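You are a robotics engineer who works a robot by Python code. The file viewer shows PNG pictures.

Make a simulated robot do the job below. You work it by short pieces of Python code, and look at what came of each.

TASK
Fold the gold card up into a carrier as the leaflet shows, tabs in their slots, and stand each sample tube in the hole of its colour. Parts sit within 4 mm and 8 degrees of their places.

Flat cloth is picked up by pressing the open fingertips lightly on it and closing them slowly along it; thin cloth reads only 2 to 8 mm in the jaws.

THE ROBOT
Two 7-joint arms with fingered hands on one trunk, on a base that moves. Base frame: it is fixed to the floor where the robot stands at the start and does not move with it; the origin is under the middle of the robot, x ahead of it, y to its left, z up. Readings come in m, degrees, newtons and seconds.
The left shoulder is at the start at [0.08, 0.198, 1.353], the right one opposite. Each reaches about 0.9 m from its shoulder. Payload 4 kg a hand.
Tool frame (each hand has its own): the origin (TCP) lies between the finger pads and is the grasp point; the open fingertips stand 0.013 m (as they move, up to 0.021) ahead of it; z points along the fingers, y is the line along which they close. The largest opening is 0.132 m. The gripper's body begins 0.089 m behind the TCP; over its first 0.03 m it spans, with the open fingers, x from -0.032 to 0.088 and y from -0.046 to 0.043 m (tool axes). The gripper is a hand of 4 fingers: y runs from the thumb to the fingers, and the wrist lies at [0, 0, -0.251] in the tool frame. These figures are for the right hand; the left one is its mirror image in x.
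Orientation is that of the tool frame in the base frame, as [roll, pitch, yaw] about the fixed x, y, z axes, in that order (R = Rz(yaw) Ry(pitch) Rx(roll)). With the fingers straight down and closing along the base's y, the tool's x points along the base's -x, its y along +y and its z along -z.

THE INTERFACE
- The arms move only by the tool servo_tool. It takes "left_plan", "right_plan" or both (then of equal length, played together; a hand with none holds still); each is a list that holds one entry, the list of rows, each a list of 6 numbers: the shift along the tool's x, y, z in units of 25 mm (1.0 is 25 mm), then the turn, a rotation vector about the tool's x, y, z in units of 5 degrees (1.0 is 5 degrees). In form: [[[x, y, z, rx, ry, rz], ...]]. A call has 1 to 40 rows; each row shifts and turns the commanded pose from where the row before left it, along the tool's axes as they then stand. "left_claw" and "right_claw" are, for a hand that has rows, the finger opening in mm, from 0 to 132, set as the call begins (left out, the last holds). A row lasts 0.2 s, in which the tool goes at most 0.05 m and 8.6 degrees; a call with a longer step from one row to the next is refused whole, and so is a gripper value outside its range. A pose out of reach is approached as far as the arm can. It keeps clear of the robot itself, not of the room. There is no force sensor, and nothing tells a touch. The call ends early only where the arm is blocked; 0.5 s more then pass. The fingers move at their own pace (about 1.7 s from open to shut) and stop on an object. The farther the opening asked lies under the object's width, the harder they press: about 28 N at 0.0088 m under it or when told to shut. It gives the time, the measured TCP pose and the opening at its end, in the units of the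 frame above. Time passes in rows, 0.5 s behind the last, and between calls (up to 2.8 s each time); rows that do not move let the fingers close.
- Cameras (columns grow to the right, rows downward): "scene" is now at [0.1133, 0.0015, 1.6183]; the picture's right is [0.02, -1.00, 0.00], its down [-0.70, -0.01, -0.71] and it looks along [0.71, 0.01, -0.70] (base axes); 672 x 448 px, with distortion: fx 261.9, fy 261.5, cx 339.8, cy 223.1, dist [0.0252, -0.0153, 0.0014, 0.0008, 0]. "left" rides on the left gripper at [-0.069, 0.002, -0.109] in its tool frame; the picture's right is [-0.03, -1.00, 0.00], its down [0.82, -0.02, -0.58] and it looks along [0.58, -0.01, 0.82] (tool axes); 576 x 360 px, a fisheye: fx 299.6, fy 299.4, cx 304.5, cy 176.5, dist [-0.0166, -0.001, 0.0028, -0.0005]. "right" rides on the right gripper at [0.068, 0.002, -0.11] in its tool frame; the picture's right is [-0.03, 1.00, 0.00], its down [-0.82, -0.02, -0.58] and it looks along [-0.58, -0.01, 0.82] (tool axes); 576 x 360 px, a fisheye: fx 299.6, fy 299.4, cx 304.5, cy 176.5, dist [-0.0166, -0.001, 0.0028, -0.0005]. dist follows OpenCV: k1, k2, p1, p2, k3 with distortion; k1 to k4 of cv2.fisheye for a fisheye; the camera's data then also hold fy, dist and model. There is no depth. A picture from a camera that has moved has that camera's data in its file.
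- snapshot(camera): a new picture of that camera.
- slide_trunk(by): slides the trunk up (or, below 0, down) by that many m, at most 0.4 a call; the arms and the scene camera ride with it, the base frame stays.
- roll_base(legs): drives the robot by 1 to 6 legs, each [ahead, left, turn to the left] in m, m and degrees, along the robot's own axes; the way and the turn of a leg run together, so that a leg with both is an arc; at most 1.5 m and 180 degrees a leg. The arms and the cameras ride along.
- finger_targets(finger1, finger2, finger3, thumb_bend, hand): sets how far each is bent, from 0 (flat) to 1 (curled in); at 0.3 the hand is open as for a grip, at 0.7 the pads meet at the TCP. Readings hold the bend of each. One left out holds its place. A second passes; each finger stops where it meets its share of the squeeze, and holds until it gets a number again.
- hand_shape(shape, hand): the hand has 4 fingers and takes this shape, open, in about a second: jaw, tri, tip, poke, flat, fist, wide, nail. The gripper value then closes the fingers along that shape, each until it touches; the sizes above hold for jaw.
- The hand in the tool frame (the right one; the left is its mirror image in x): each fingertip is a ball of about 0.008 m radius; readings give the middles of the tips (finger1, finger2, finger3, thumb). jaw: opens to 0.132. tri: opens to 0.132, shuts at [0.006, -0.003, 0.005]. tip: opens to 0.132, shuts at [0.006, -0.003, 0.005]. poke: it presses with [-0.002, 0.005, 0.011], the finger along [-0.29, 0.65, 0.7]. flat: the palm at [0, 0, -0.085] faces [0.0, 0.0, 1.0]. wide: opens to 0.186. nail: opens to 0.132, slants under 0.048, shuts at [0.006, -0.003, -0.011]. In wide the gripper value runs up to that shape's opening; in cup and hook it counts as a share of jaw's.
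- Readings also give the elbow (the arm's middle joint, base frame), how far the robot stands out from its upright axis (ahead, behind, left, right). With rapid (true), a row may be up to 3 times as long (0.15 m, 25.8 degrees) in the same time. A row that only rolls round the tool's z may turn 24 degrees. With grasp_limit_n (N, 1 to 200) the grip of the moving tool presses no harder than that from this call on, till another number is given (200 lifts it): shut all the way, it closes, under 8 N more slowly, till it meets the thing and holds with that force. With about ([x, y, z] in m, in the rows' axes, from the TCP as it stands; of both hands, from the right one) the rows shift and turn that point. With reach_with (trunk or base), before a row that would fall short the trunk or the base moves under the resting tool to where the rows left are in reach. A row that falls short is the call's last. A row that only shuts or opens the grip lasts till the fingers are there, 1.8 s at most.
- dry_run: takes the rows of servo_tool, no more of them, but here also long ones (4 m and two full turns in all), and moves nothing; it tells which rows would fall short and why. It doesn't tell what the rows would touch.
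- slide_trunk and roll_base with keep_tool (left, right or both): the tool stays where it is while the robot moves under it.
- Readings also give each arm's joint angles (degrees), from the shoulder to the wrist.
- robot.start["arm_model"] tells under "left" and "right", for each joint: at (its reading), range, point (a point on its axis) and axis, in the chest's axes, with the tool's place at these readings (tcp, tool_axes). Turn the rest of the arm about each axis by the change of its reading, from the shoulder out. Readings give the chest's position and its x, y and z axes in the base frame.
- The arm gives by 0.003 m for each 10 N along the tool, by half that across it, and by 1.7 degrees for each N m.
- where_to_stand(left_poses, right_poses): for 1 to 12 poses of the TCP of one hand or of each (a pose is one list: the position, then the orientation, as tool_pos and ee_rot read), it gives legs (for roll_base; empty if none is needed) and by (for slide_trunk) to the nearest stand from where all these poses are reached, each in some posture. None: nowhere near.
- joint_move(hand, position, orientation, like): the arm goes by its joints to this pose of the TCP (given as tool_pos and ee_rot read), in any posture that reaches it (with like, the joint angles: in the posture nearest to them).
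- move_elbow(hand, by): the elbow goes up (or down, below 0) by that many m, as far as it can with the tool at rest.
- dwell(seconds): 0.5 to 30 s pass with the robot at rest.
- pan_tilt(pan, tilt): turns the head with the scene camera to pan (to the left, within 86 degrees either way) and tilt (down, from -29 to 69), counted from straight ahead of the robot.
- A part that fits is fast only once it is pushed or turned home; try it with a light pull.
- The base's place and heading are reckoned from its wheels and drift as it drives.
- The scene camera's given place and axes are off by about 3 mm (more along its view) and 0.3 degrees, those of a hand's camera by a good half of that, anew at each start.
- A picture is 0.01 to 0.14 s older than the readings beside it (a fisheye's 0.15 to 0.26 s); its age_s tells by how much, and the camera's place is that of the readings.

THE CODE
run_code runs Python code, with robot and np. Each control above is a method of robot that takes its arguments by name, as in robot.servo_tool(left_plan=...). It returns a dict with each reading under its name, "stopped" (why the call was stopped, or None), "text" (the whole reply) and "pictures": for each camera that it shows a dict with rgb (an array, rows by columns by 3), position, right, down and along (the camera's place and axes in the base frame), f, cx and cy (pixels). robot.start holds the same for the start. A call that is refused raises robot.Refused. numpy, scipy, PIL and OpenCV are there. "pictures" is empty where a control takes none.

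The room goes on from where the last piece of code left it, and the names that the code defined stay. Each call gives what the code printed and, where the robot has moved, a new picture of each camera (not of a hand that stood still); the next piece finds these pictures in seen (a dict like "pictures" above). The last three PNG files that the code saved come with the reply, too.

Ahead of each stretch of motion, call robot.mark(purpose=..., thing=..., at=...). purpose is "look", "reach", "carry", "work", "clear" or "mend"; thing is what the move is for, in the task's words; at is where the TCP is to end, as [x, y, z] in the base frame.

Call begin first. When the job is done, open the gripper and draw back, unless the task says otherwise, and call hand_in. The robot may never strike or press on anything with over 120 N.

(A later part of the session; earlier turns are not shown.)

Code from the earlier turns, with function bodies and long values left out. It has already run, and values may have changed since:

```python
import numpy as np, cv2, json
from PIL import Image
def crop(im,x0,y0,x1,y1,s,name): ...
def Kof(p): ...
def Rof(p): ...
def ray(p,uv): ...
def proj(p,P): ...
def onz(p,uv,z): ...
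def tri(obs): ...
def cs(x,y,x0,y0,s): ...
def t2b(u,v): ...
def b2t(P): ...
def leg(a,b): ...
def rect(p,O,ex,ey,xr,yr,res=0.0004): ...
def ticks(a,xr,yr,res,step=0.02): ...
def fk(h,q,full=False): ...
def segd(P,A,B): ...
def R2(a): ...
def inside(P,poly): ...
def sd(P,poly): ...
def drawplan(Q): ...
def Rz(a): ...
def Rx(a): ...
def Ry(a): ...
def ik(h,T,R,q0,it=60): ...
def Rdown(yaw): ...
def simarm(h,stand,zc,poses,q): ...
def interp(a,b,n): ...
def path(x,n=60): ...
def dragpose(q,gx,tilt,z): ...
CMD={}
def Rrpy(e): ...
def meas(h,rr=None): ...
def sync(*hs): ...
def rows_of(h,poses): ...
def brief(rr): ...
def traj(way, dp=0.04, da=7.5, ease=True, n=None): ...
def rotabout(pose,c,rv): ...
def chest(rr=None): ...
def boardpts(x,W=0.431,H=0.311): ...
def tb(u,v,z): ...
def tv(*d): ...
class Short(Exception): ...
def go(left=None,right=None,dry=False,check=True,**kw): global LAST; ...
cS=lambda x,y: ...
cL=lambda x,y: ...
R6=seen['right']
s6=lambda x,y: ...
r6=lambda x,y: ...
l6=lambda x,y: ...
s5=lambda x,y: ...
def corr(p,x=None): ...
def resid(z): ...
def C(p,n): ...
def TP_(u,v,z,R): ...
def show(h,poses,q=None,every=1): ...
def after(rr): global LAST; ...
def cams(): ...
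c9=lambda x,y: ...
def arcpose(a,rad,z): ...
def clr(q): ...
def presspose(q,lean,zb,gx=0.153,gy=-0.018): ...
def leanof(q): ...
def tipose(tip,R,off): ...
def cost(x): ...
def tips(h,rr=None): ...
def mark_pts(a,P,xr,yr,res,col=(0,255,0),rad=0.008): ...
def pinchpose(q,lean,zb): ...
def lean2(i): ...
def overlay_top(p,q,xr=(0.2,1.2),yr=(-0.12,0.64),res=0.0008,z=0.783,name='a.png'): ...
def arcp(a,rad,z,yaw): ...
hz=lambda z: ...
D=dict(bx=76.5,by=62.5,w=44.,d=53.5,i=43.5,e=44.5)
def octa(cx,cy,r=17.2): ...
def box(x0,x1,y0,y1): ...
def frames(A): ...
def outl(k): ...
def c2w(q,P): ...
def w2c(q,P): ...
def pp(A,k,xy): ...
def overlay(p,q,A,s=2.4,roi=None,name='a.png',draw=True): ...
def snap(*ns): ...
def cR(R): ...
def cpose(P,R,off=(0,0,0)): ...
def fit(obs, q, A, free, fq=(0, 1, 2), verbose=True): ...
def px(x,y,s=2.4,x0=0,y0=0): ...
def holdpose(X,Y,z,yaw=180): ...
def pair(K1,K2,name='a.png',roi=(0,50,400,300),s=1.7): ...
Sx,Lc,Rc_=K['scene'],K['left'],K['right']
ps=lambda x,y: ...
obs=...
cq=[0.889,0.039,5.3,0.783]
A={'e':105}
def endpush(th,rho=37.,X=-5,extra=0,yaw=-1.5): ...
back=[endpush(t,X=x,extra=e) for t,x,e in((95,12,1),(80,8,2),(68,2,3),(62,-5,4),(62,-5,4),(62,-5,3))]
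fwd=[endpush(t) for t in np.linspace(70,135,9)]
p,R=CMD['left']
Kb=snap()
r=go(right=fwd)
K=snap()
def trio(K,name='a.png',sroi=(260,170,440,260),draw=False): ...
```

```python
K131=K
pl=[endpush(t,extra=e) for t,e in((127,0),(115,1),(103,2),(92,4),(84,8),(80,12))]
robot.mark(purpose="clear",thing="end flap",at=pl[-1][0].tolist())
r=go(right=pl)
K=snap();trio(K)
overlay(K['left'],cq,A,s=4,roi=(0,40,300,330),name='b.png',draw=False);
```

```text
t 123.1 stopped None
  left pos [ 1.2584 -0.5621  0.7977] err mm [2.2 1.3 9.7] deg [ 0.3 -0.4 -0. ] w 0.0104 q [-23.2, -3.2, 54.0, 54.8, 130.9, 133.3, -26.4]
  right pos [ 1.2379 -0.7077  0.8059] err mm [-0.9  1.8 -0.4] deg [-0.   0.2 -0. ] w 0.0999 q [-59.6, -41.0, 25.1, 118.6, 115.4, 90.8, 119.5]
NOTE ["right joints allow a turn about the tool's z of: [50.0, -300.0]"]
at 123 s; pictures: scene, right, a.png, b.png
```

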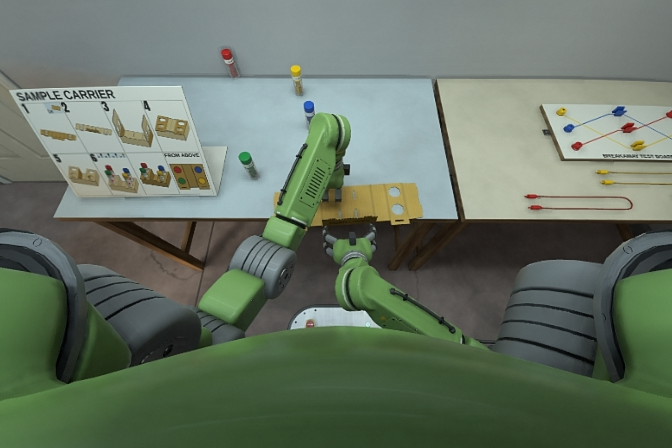

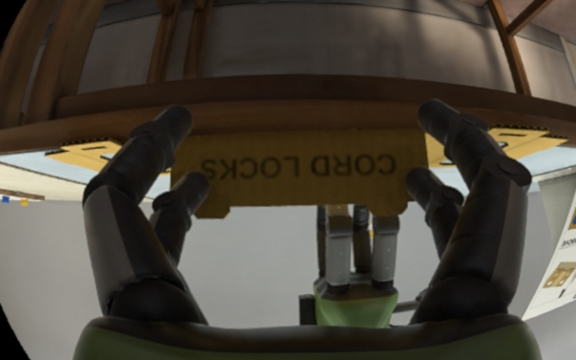

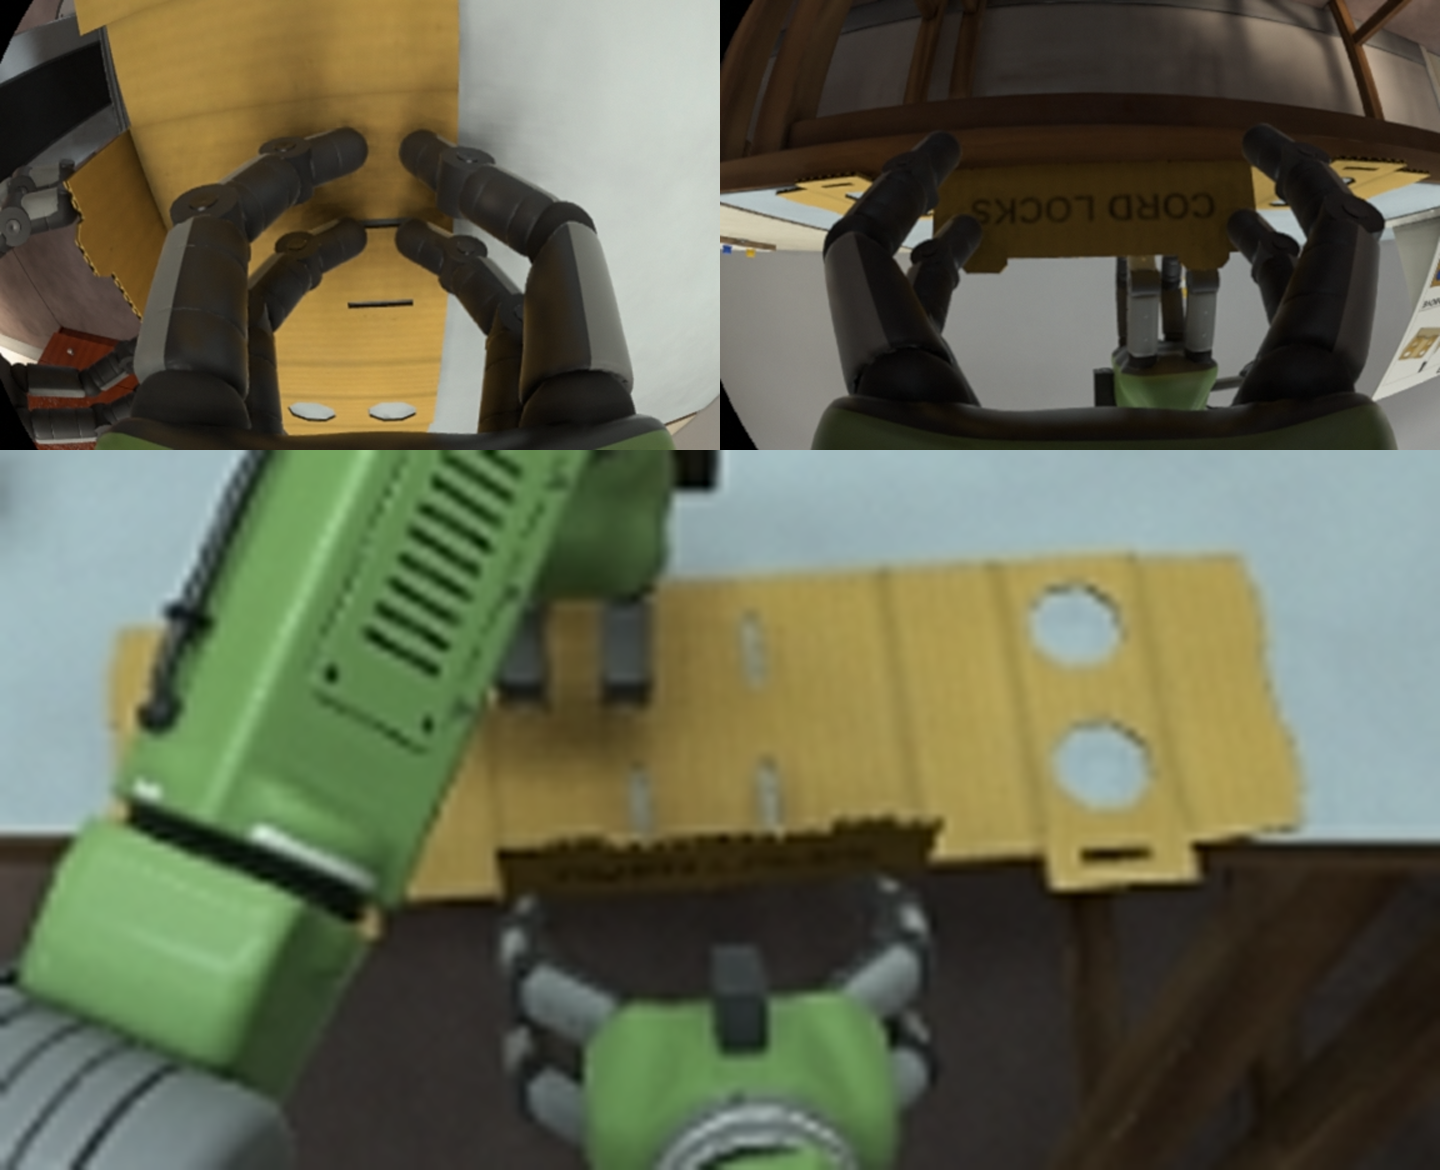

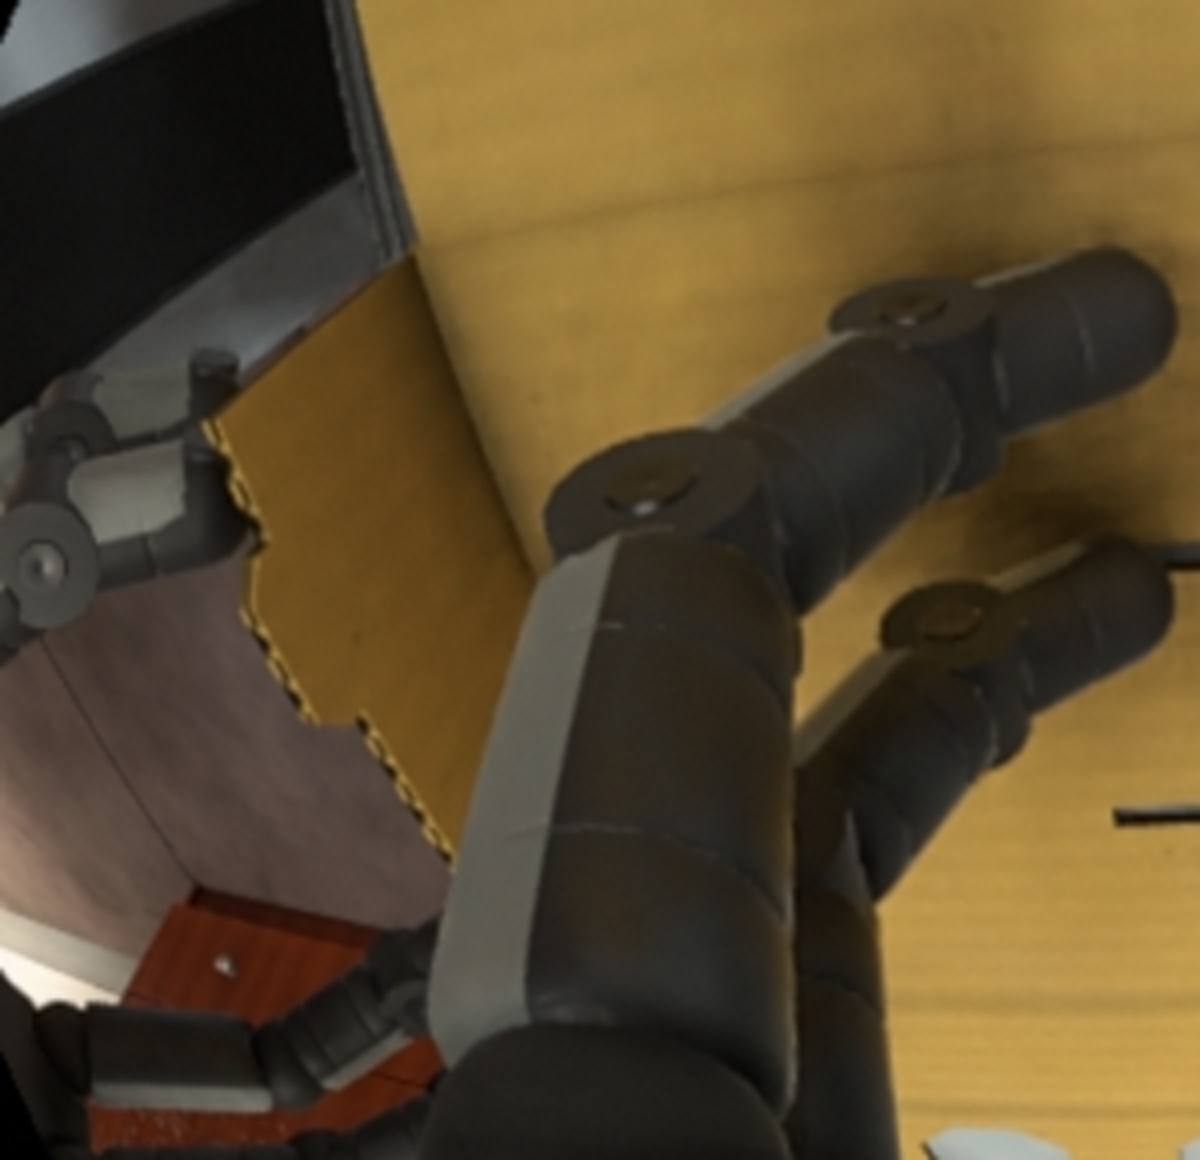

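```python
def pp(A,k,xy):
    F=frames(A);o,ex,ey=F[k];xy=np.atleast_2d(np.array(xy,float))
    n=np.cross(ex,ey)*(-1 if k[0]=='l' else 1)   # inner (top when flat) side
    return o+xy[:,:1]*ex+xy[:,1:2]*ey+(xy[:,2:3]*n if xy.shape[1]>2 else 0)
p4=lambda x,y:cs(x,y,0,40,4);Lc=K['left']
overlay(K['left'],cq,A,name='a.png',draw=False)
for h in (43.5,44.5,45.5):
    obs=[(Lc,'base',(24,15.5,1),p4(1116,817)),(Lc,'base',(24,46.5,1),(330,241.7)),(Lc,'r2',(26.8,-29.5,1),(249,329)),(Lc,'r2',(26.8,29.5,1),(313.3,328.5)),(Lc,'base',(-77,63.5,1),(366,72)),(Lc,'base',(-77,-62.5,1),p4(416,250)),(Lc,'l2',(0,-78,1),(63.5,29)),
    (Lc,'e',(h,-77,1),p4(217,419)),(Lc,'e',(h,-77,-1),p4(205,421))]
    fit(obs,cq,A,['e'],fq=(0,1,2,3))
print(b2t(Lc['position']),w2c(cq,Lc['position']))
overlay(K['scene'],cq,A,s=14,roi=(305,190,395,240),name='b.png',draw=False);
```

```text
[0.8878 0.0432 4.9441 0.7832] {'e': 90.8} res [[0.2, -1.0], [-0.1, -1.3], [-0.8, -0.4], [-2.4, -0.3], [1.0, -0.6], [0.4, 0.2], [-2.2, -0.7], [0.1, 1.6], [0.3, 1.7]]
[0.8878 0.0431 4.9379 0.7832] {'e': 92.1} res [[0.2, -1.0], [-0.1, -1.4], [-0.8, -0.4], [-2.4, -0.3], [1.0, -0.7], [0.4, 0.1], [-2.2, -0.8], [0.2, 2.5], [0.2, 2.6]]
[0.8877 0.0431 4.9377 0.7832] {'e': 93.3} res [[0.2, -1.1], [-0.1, -1.4], [-0.8, -0.4], [-2.4, -0.4], [1.0, -0.7], [0.4, 0.1], [-2.2, -0.8], [0.2, 3.4], [0.2, 3.6]]
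[0.7728 0.0713 0.9052] [-112.6853   42.864   122.1678]
at 123 s; pictures: a.png, b.png
```

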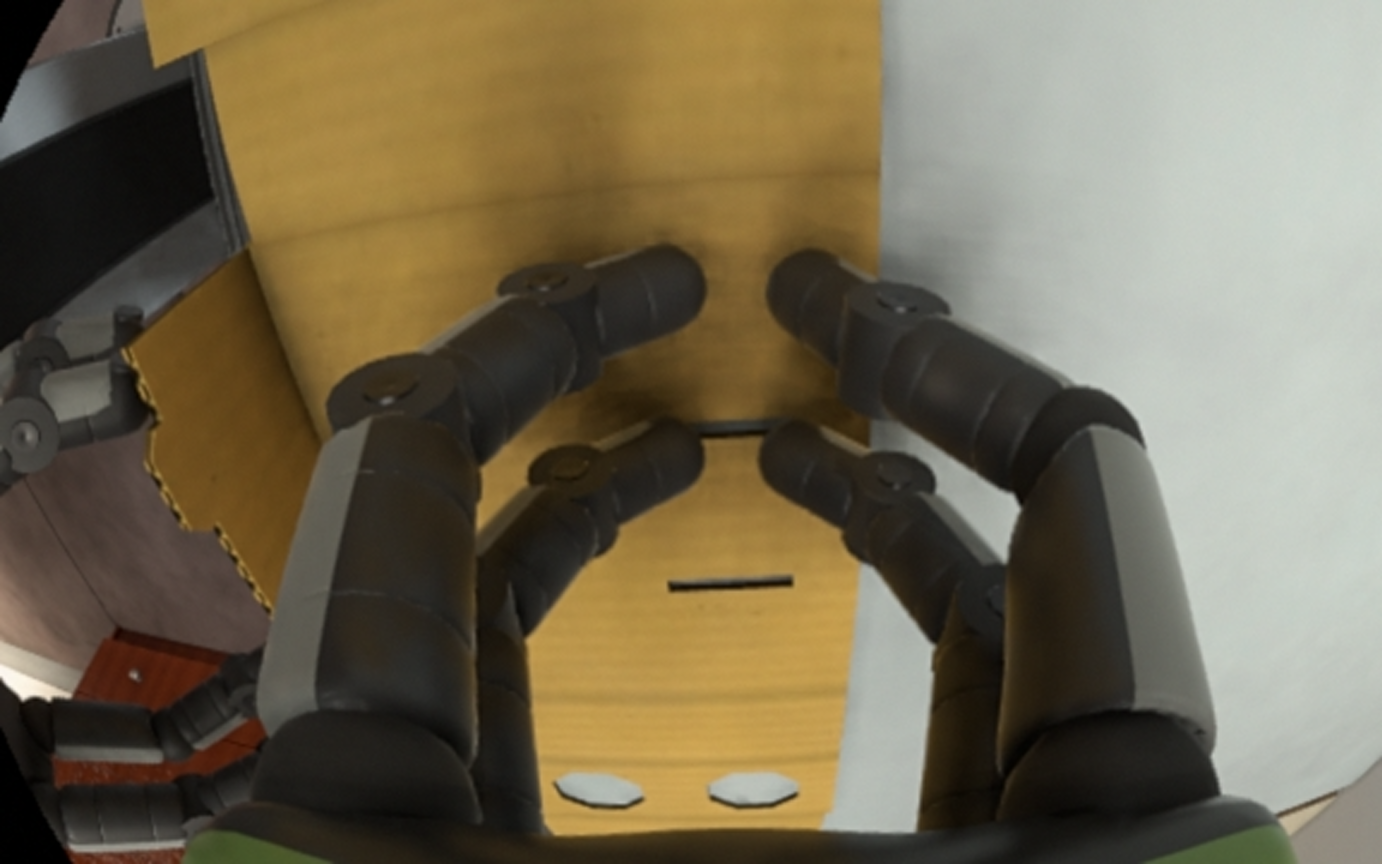

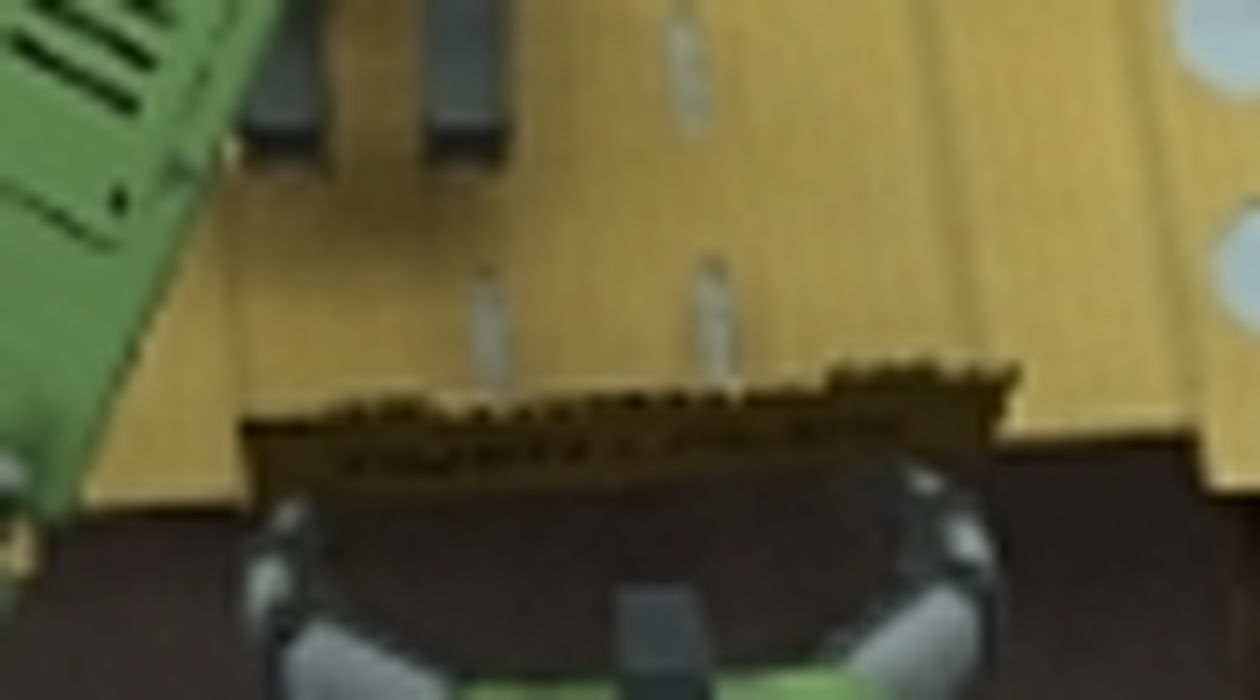

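```python
Sx=K['scene'];p14=lambda x,y:cs(x,y,305,190,14)
for h in (42.5,44.5):
    obs=[(Sx,'base',(-24,-31,1),p14(490,345)),(Sx,'base',(24,-31,1),p14(716,327)),(Sx,'base',(24,31,1),p14(687,65)),(Sx,'r2',(0,-78,1),p14(1208,492)),(Sx,'r1',(44.3,-62,1),p14(1198,430)),(Sx,'l1',(20,-62,1),p14(155,505)),
    (Sx,'e',(0,-77,-1),p14(252,507)),(Sx,'e',(h,-77,-1),p14(240,424)),(Sx,'e',(h,77,-1),p14(1018,368)),(Sx,'e',(0,77,-1),p14(995,452)),(Sx,'e',(h,0,-1),p14(625,398))]
    fit(obs,cq,A,['e'])
overlay(K['right'],cq,{'e':88},name='a.png',draw=False)
Image.fromarray(cv2.resize(R6['rgb'],None,fx=2.4,fy=2.4,interpolation=cv2.INTER_CUBIC)).save('b.png')
```

```text
[0.8902 0.0375 5.1303 0.783 ] {'e': 89.5} res [[0.2, -0.2], [0.2, -0.1], [0.0, 0.5], [0.2, 0.2], [0.0, -0.4], [-0.2, -0.1], [-0.1, 0.1], [-0.1, 0.1], [-0.1, -0.0], [-0.5, 0.1], [0.3, -0.1]]
[0.8901 0.0375 5.1229 0.783 ] {'e': 88.3} res [[0.1, -0.2], [0.2, -0.1], [0.0, 0.5], [0.2, 0.2], [-0.0, -0.4], [-0.2, -0.1], [-0.1, 0.1], [-0.1, 0.1], [0.0, -0.0], [-0.5, 0.1], [0.3, -0.1]]
at 123 s; pictures: a.png, b.png
```

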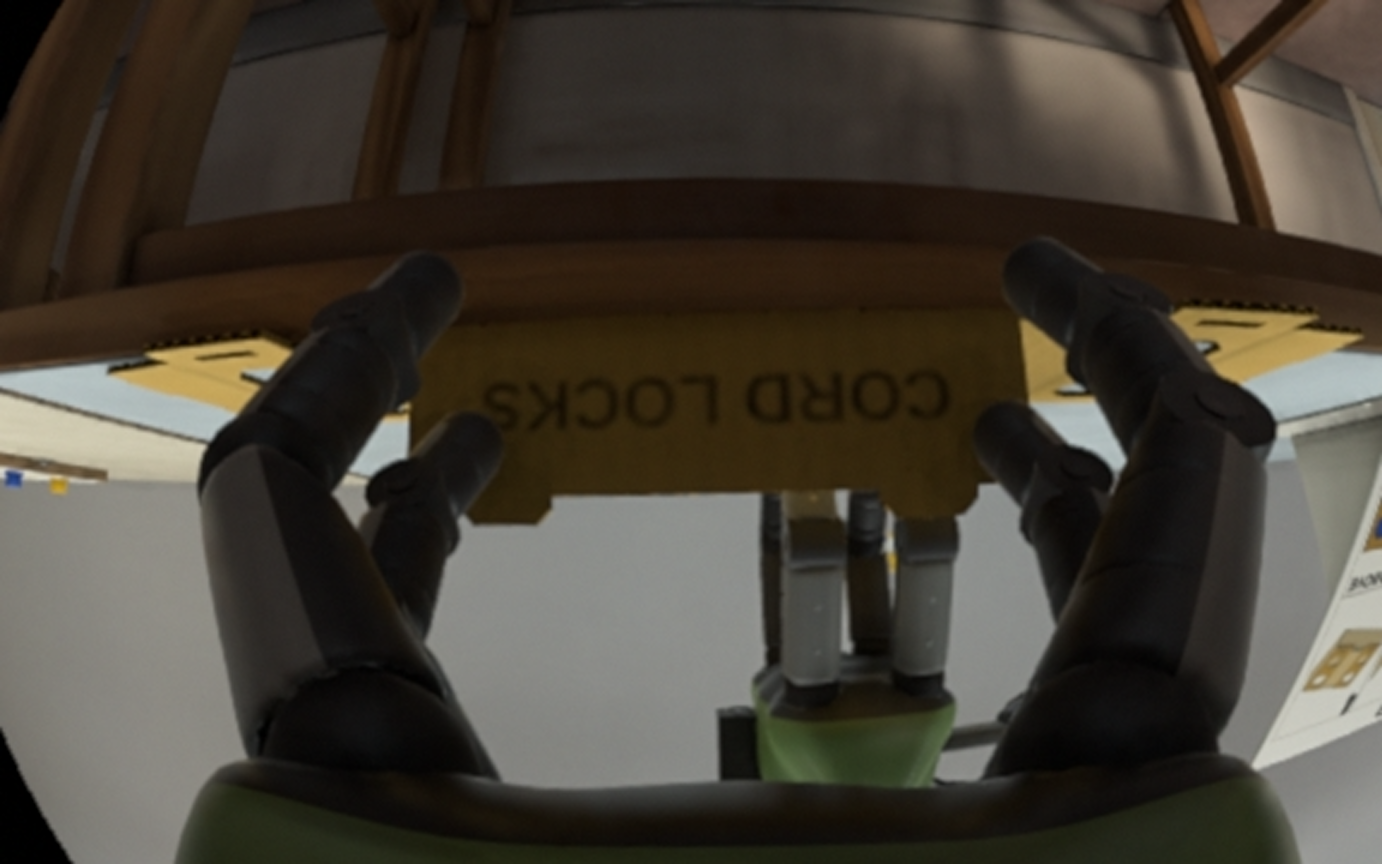

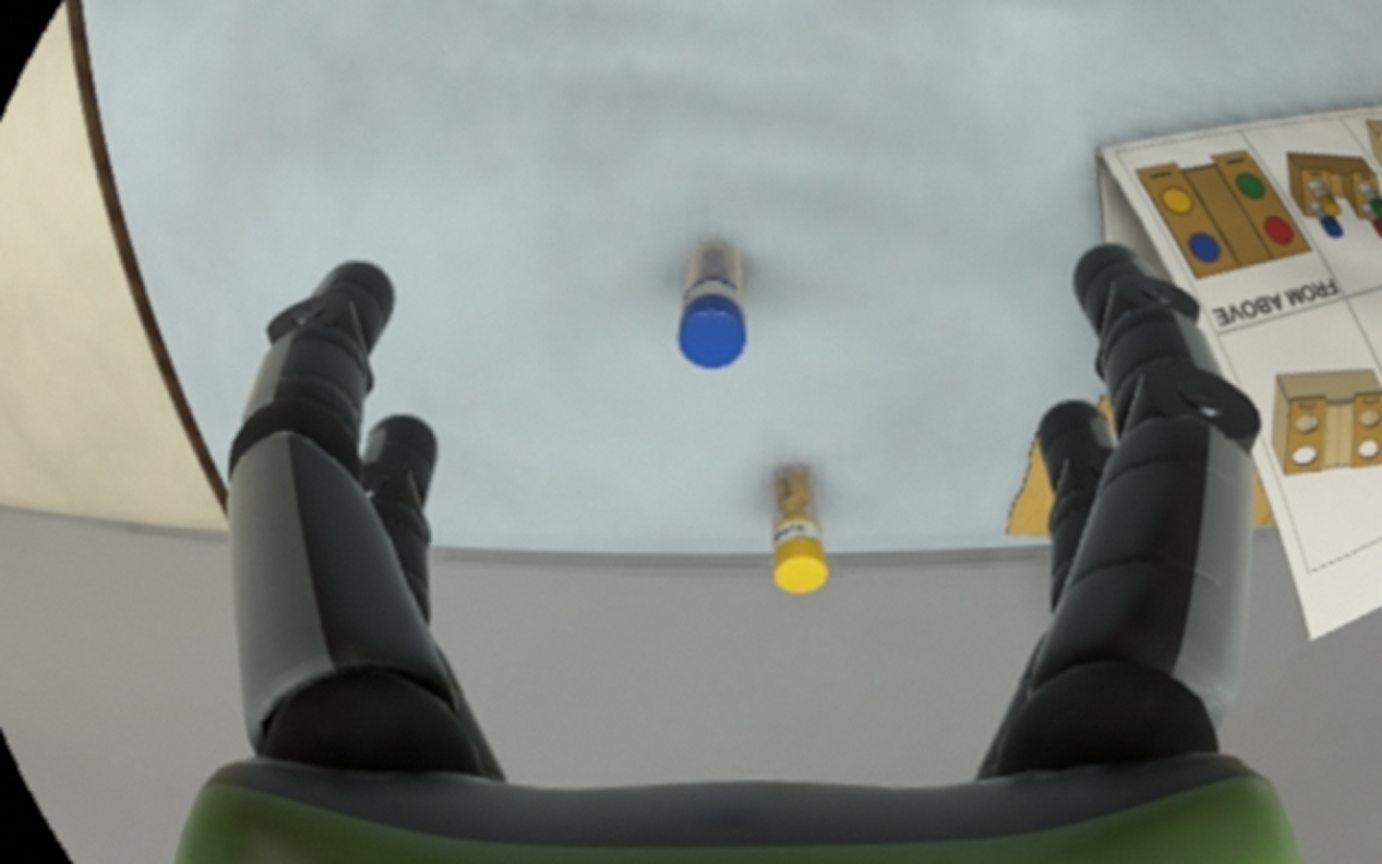

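```python
R6c=corr(R6);hand_R=Rof(R6)  # finger joints of the open hand, in tool axes
camT=np.array([0.068,0.002,-0.11]);Mt=np.array([[-0.03,1,0],[-0.82,-0.02,-0.58],[-0.58,-0.01,0.82]])
for nm,uv,xx in (('tip',px(1108,278),0.018),('distal',px(1157,293),0.027),('middle',px(1205,400),0.028)):
    d=Mt.T@(Rof(R6)@ray(R6,uv)[0]);print(nm,((camT+d*(xx-camT[0])/d[0])*1000).round(1))
D['e']=43.
cq=[0.8885,0.038,5.2,0.783];A={'e':89}
F2=(-0.018,0.074,0.005)
def wingpush(th,s=1,rho=58.,Y=-70.,extra=0,pit=55,yaw=-15):
    a=np.radians(th);al=np.arcsin(np.clip(np.cos(np.radians(pit))*np.cos(a)-0.05*np.sin(a),0,1))
    n=9/np.cos(al)+max(Y+78,0)*np.tan(al)+extra
    P=[s*(77+rho*np.cos(a)+n*np.sin(a)),Y,rho*np.sin(a)-n*np.cos(a)]
    if s==1: return cpose(P,Rz(yaw)@Rx(pit)@Rdown(90),F2)
    return cpose(P,Rz(-yaw)@Rx(pit)@Rdown(270),(0.018,-0.074,0.005))
w0=wingpush(0,extra=9)
wayA=[CMD['right'],cpose([40,-125,15],Rz(-6)@Rx(50)@Rdown(90),(-0.018,0,0.005)),(w0[0]+cR(np.eye(3))@[-0.01,-0.035,0.0],w0[1]),w0]
plA=traj(wayA,dp=0.03)
plB=[wingpush(0,extra=2)]+[wingpush(t,Y=np.interp(t,[28,60],[-70,-65])) for t in np.linspace(6,95,14)]
_=show('right',plA+plB,every=3);rr=go(right=plA+plB,dry=True)
print(b2t(w0[0]+w0[1]@F2))
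```

```text
tip [18.  73.5  6.4]
distal [ 27.   67.5 -19.4]
middle [ 28.   56.2 -50.9]
[ 0.905 -0.075  0.802] [-61. -43.  24. 120. 113.  91. 123.] 0.0 [ 1.18 -0.4   0.95] [ 0.91 -0.26  0.97]
[ 0.979 -0.094  0.777] [-62. -50.  16. 123. 107.  83. 142.] 0.0 [ 1.24 -0.43  0.98] [ 0.97 -0.29  0.93]
[ 1.06  -0.086  0.755] [-31. -54.   9. 122. 118.  50. 143.] 0.0001 [ 1.18 -0.53  1.  ] [ 1.03 -0.29  0.9 ]
[ 1.1   -0.046  0.746] [  0. -52.  16. 114. 153.  29. 106.] 0.0002 [ 1.07 -0.54  0.98] [ 1.06 -0.25  0.89]
[ 1.102 -0.046  0.768] [  1. -54.  18. 118. 156.  33. 100.] 0.0001 [ 1.06 -0.55  0.99] [ 1.07 -0.25  0.91]
[ 1.098 -0.046  0.791] [ -1. -56.  20. 122. 154.  37. 101.] 0.0001 [ 1.07 -0.55  0.99] [ 1.06 -0.25  0.94]
[ 1.086 -0.043  0.81 ] [ -8. -56.  20. 125. 144.  44. 109.] 0.0001 [ 1.1  -0.55  1.  ] [ 1.05 -0.25  0.95]
[ 1.067 -0.044  0.824] [-19. -56.  21. 127. 132.  54. 119.] 0.0 [ 1.13 -0.54  0.99] [ 1.03 -0.25  0.97]
[ 1.045 -0.046  0.83 ] [-31. -55.  22. 127. 122.  64. 126.] 0.0 [ 1.17 -0.51  0.99] [ 1.01 -0.25  0.97]
every row is in reach
right fingertips at the last pose, as now bent (base frame): [[1.333, -0.728, 0.811], [1.345, -0.711, 0.841], [1.439, -0.779, 0.84], [1.426, -0.797, 0.81]]
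[ 1.0293 -0.0195  0.7574]
at 123 s; pictures: scene
```

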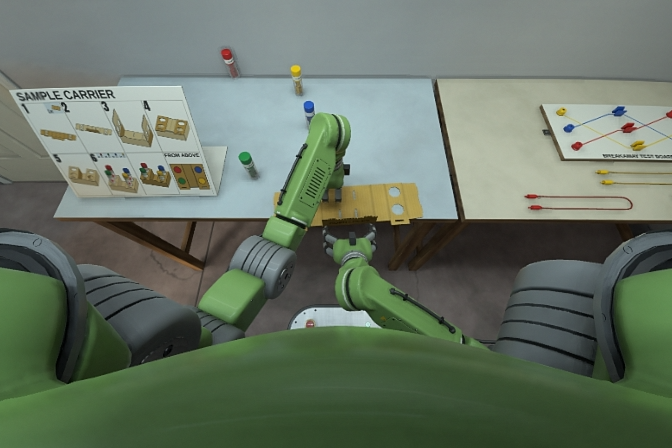

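```python
w0=wingpush(0,extra=9,yaw=-17)
wayA=[CMD['right'],cpose([40,-125,15],Rz(-7)@Rx(50)@Rdown(90),(-0.018,0,0.005)),(w0[0]+cR(np.eye(3))@[-0.01,-0.035,0.0],w0[1]),w0]
robot.mark(purpose="reach",thing="right wing",at=w0[0].tolist())
r=go(right=traj(wayA,dp=0.03),right_claw=132);print(w2c(cq,tips('right')))
K=snap();overlay(K['right'],cq,A);overlay(K['scene'],cq,A,s=7,roi=(260,170,460,270),name='b.png');
```

```text
t 125.7 stopped None
  left pos [ 1.2585 -0.5619  0.7976] err mm [2.3 1.5 9.6] deg [ 0.2 -0.5 -0.1] w 0.0101 q [-23.1, -3.2, 54.0, 54.9, 131.1, 133.2, -26.4]
  right pos [ 1.4293 -0.7823  0.7445] err mm [-1.4  2.7 -1. ] deg [0.2 0.1 0.6] w 0.1322 q [-4.7, -50.8, 14.1, 115.1, 142.3, 32.1, 118.1]
NOTE ["right joints allow a turn about the tool's z of: [50.0, -300.0]"]
[[ 125.6344  -88.0625  -55.9386]
 [ 131.9246  -68.5549  -26.2183]
 [ 274.3134 -109.2906  -27.3896]
 [ 269.7453 -130.7314  -57.506 ]]
at 126 s; pictures: scene, right, a.png, b.png
```

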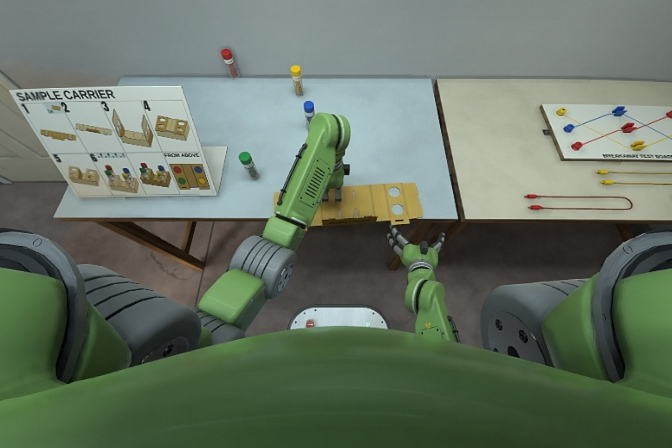

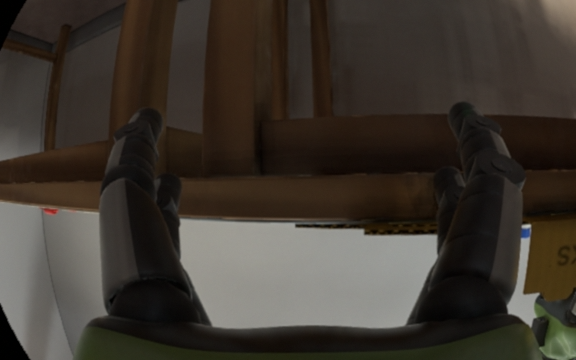

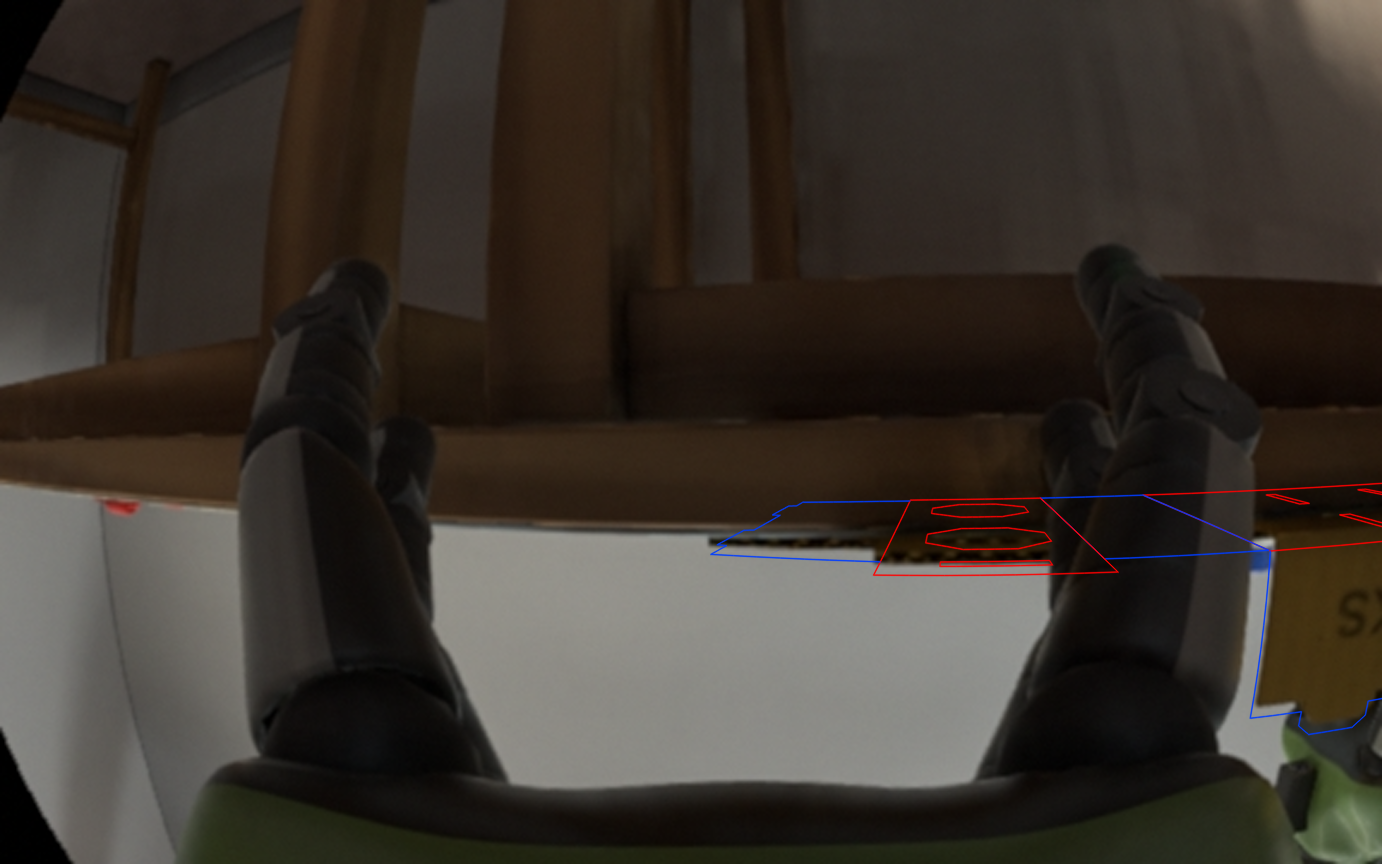

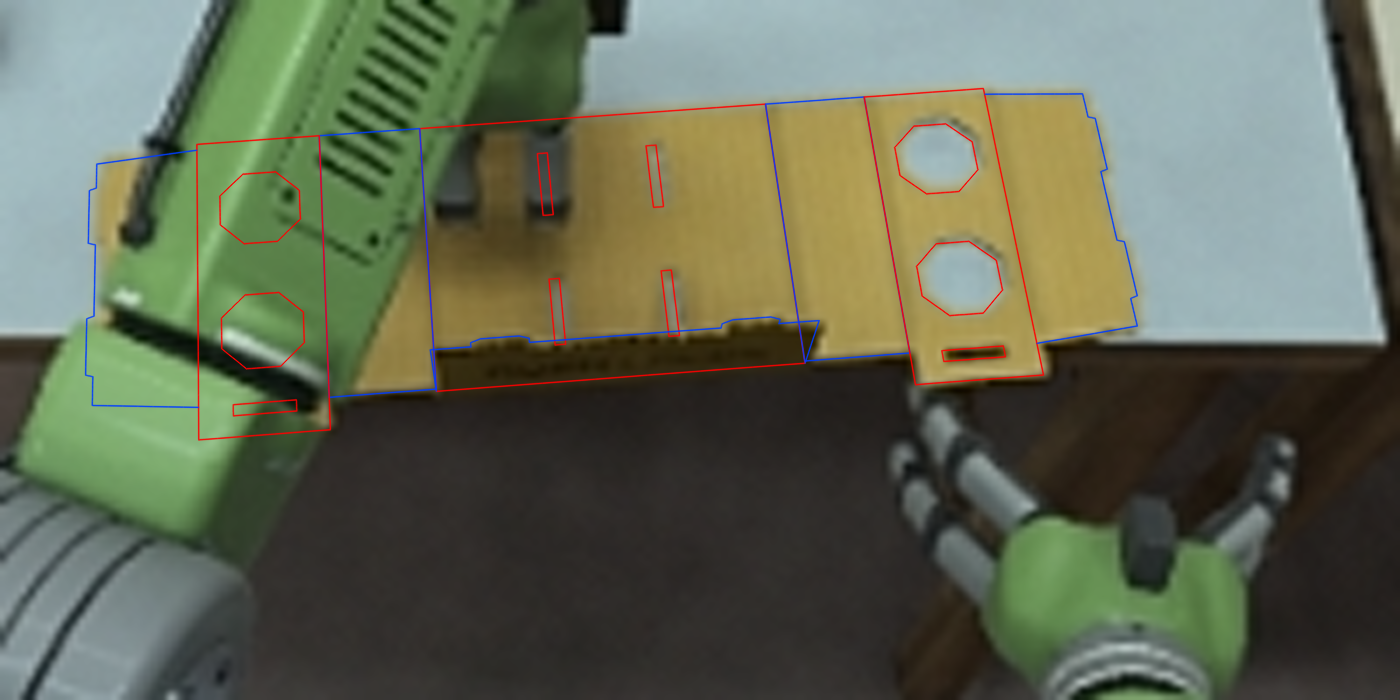

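```python
cq=[0.889,0.038,5.2,0.7815]
wp=lambda t,**k: wingpush(t,rho=62,Y=np.interp(t,[28,60],[-70.5,-66]),yaw=-17,**k)
plB=[wp(0,extra=4)]+[wp(t) for t in np.linspace(3,45,7)]
robot.mark(purpose="work",thing="right wing",at=wp(95)[0].tolist())
r=go(right=plB);print(w2c(cq,tips('right')))
K=snap();A.update(r1=43,r2=8);trio(K,sroi=(260,150,460,260),draw=True)
```

```text
t 127.8 stopped None
  left pos [ 1.2579 -0.5624  0.7966] err mm [1.7 1.  8.6] deg [ 0.2 -0.2 -0. ] w 0.0112 q [-23.2, -3.2, 53.9, 54.9, 131.0, 133.1, -26.2]
  right pos [ 1.4287 -0.7802  0.8026] err mm [ 1.   1.6 -1.2] deg [-0.  -0.   0.5] w 0.1321 q [-6.5, -56.3, 19.6, 124.0, 143.8, 42.3, 110.4]
NOTE ["right joints allow a turn about the tool's z of: [60.0, -290.0]"]
[[ 123.9001  -86.1697    3.3727]
 [ 131.3365  -66.4111   32.5754]
 [ 272.4355 -107.6482   32.477 ]
 [ 267.9197 -129.1637    2.406 ]]
at 128 s; pictures: scene, right, a.png
```

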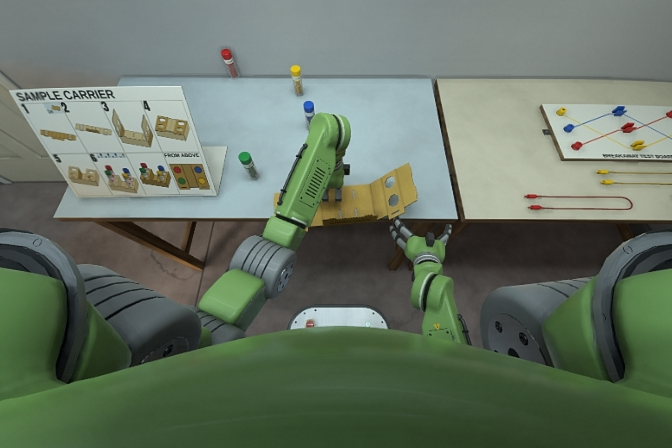

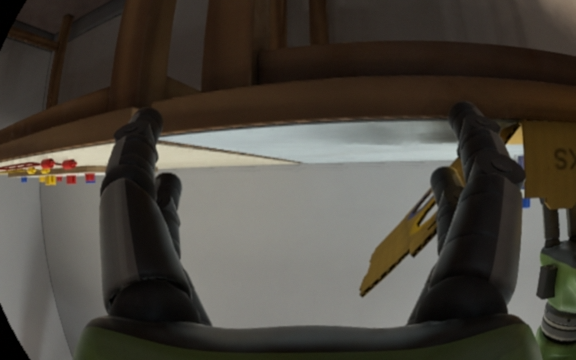

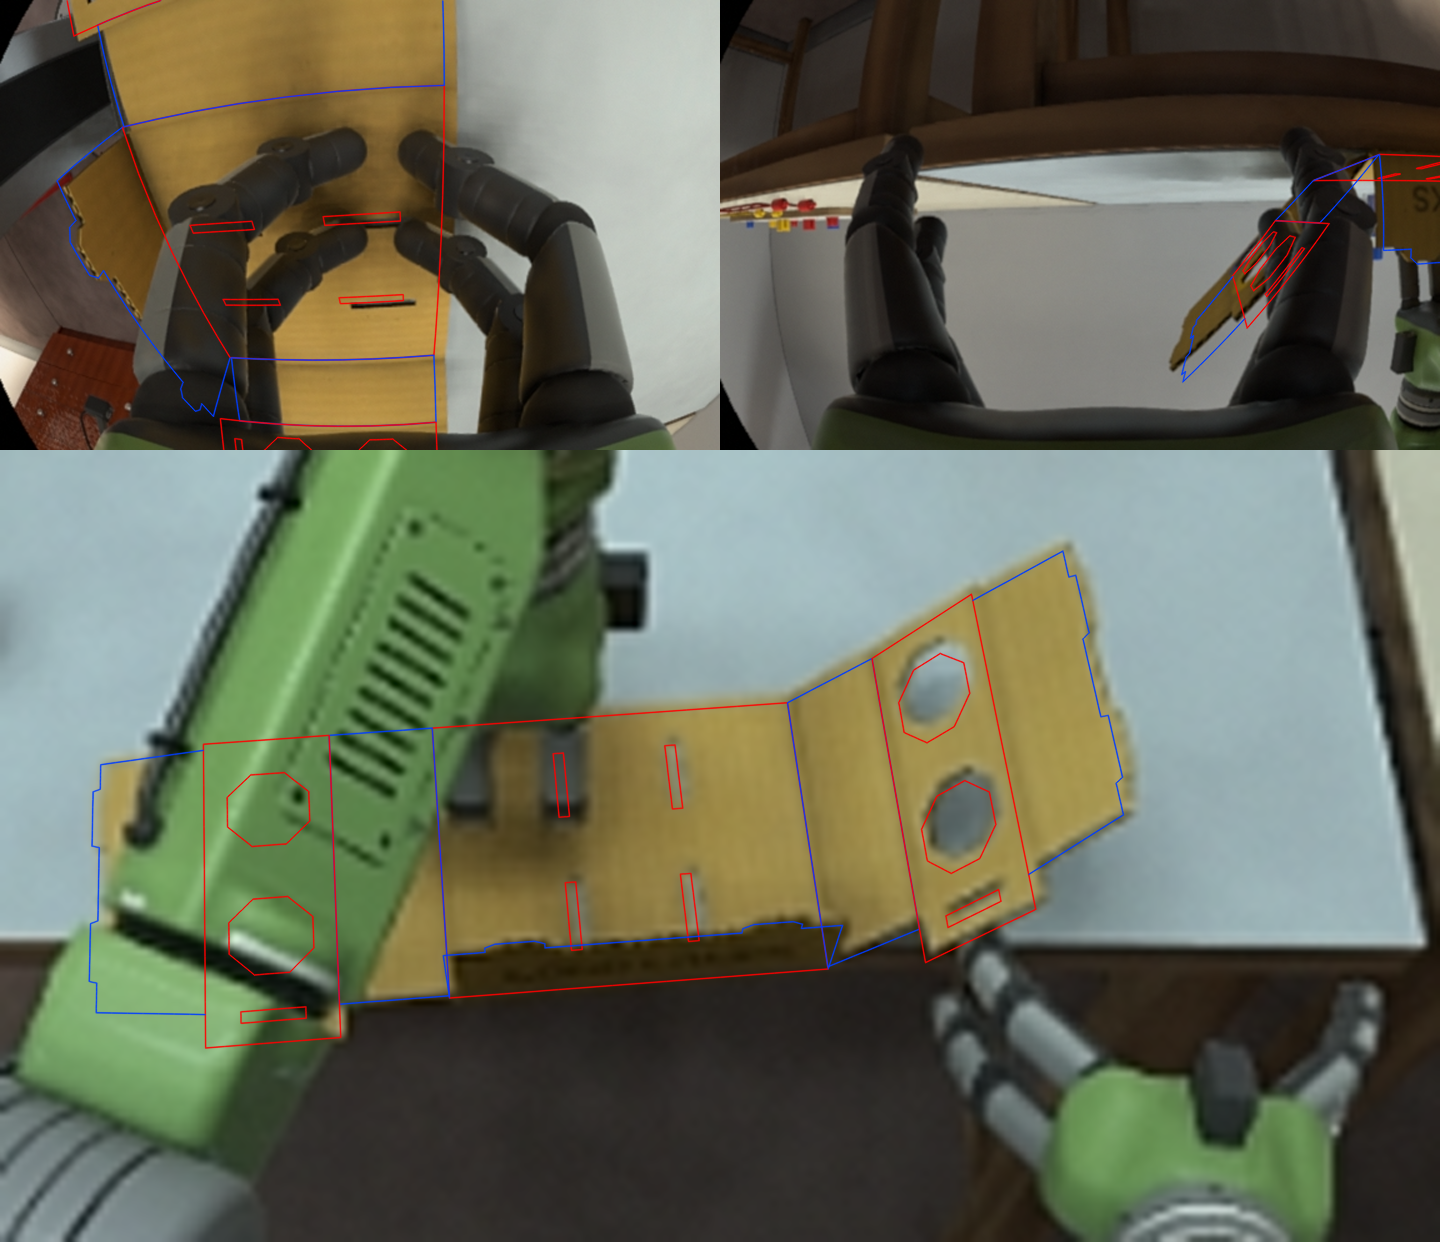

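```python
cq=[0.8902,0.0395,5.2,0.782]
plB=[wp(t) for t in np.linspace(51,95,8)]
r=go(right=plB);print(w2c(cq,tips('right')))
K=snap();A.update(r1=93,r2=4);trio(K,sroi=(260,150,460,260),draw=True)
```

```text
t 129.9 stopped None
  left pos [ 1.2578 -0.5623  0.797 ] err mm [1.6 1.1 9. ] deg [ 0.2 -0.2 -0. ] w 0.0112 q [-23.2, -3.1, 54.0, 54.8, 130.8, 133.3, -26.3]
  right pos [ 1.3844 -0.7591  0.8318] err mm [ 0.7  1.6 -0.9] deg [0.1 0.3 0.3] w 0.1322 q [-33.2, -55.1, 21.9, 127.3, 118.4, 67.3, 128.3]
NOTE ["right joints allow a turn about the tool's z of: [40.0, -300.0]"]
[[  73.5745  -83.9607   32.4592]
 [  81.2314  -64.2209   61.6176]
 [ 222.1899 -105.9275   60.7804]
 [ 217.4431 -127.4341   30.7387]]
at 130 s; pictures: scene, right, a.png
```

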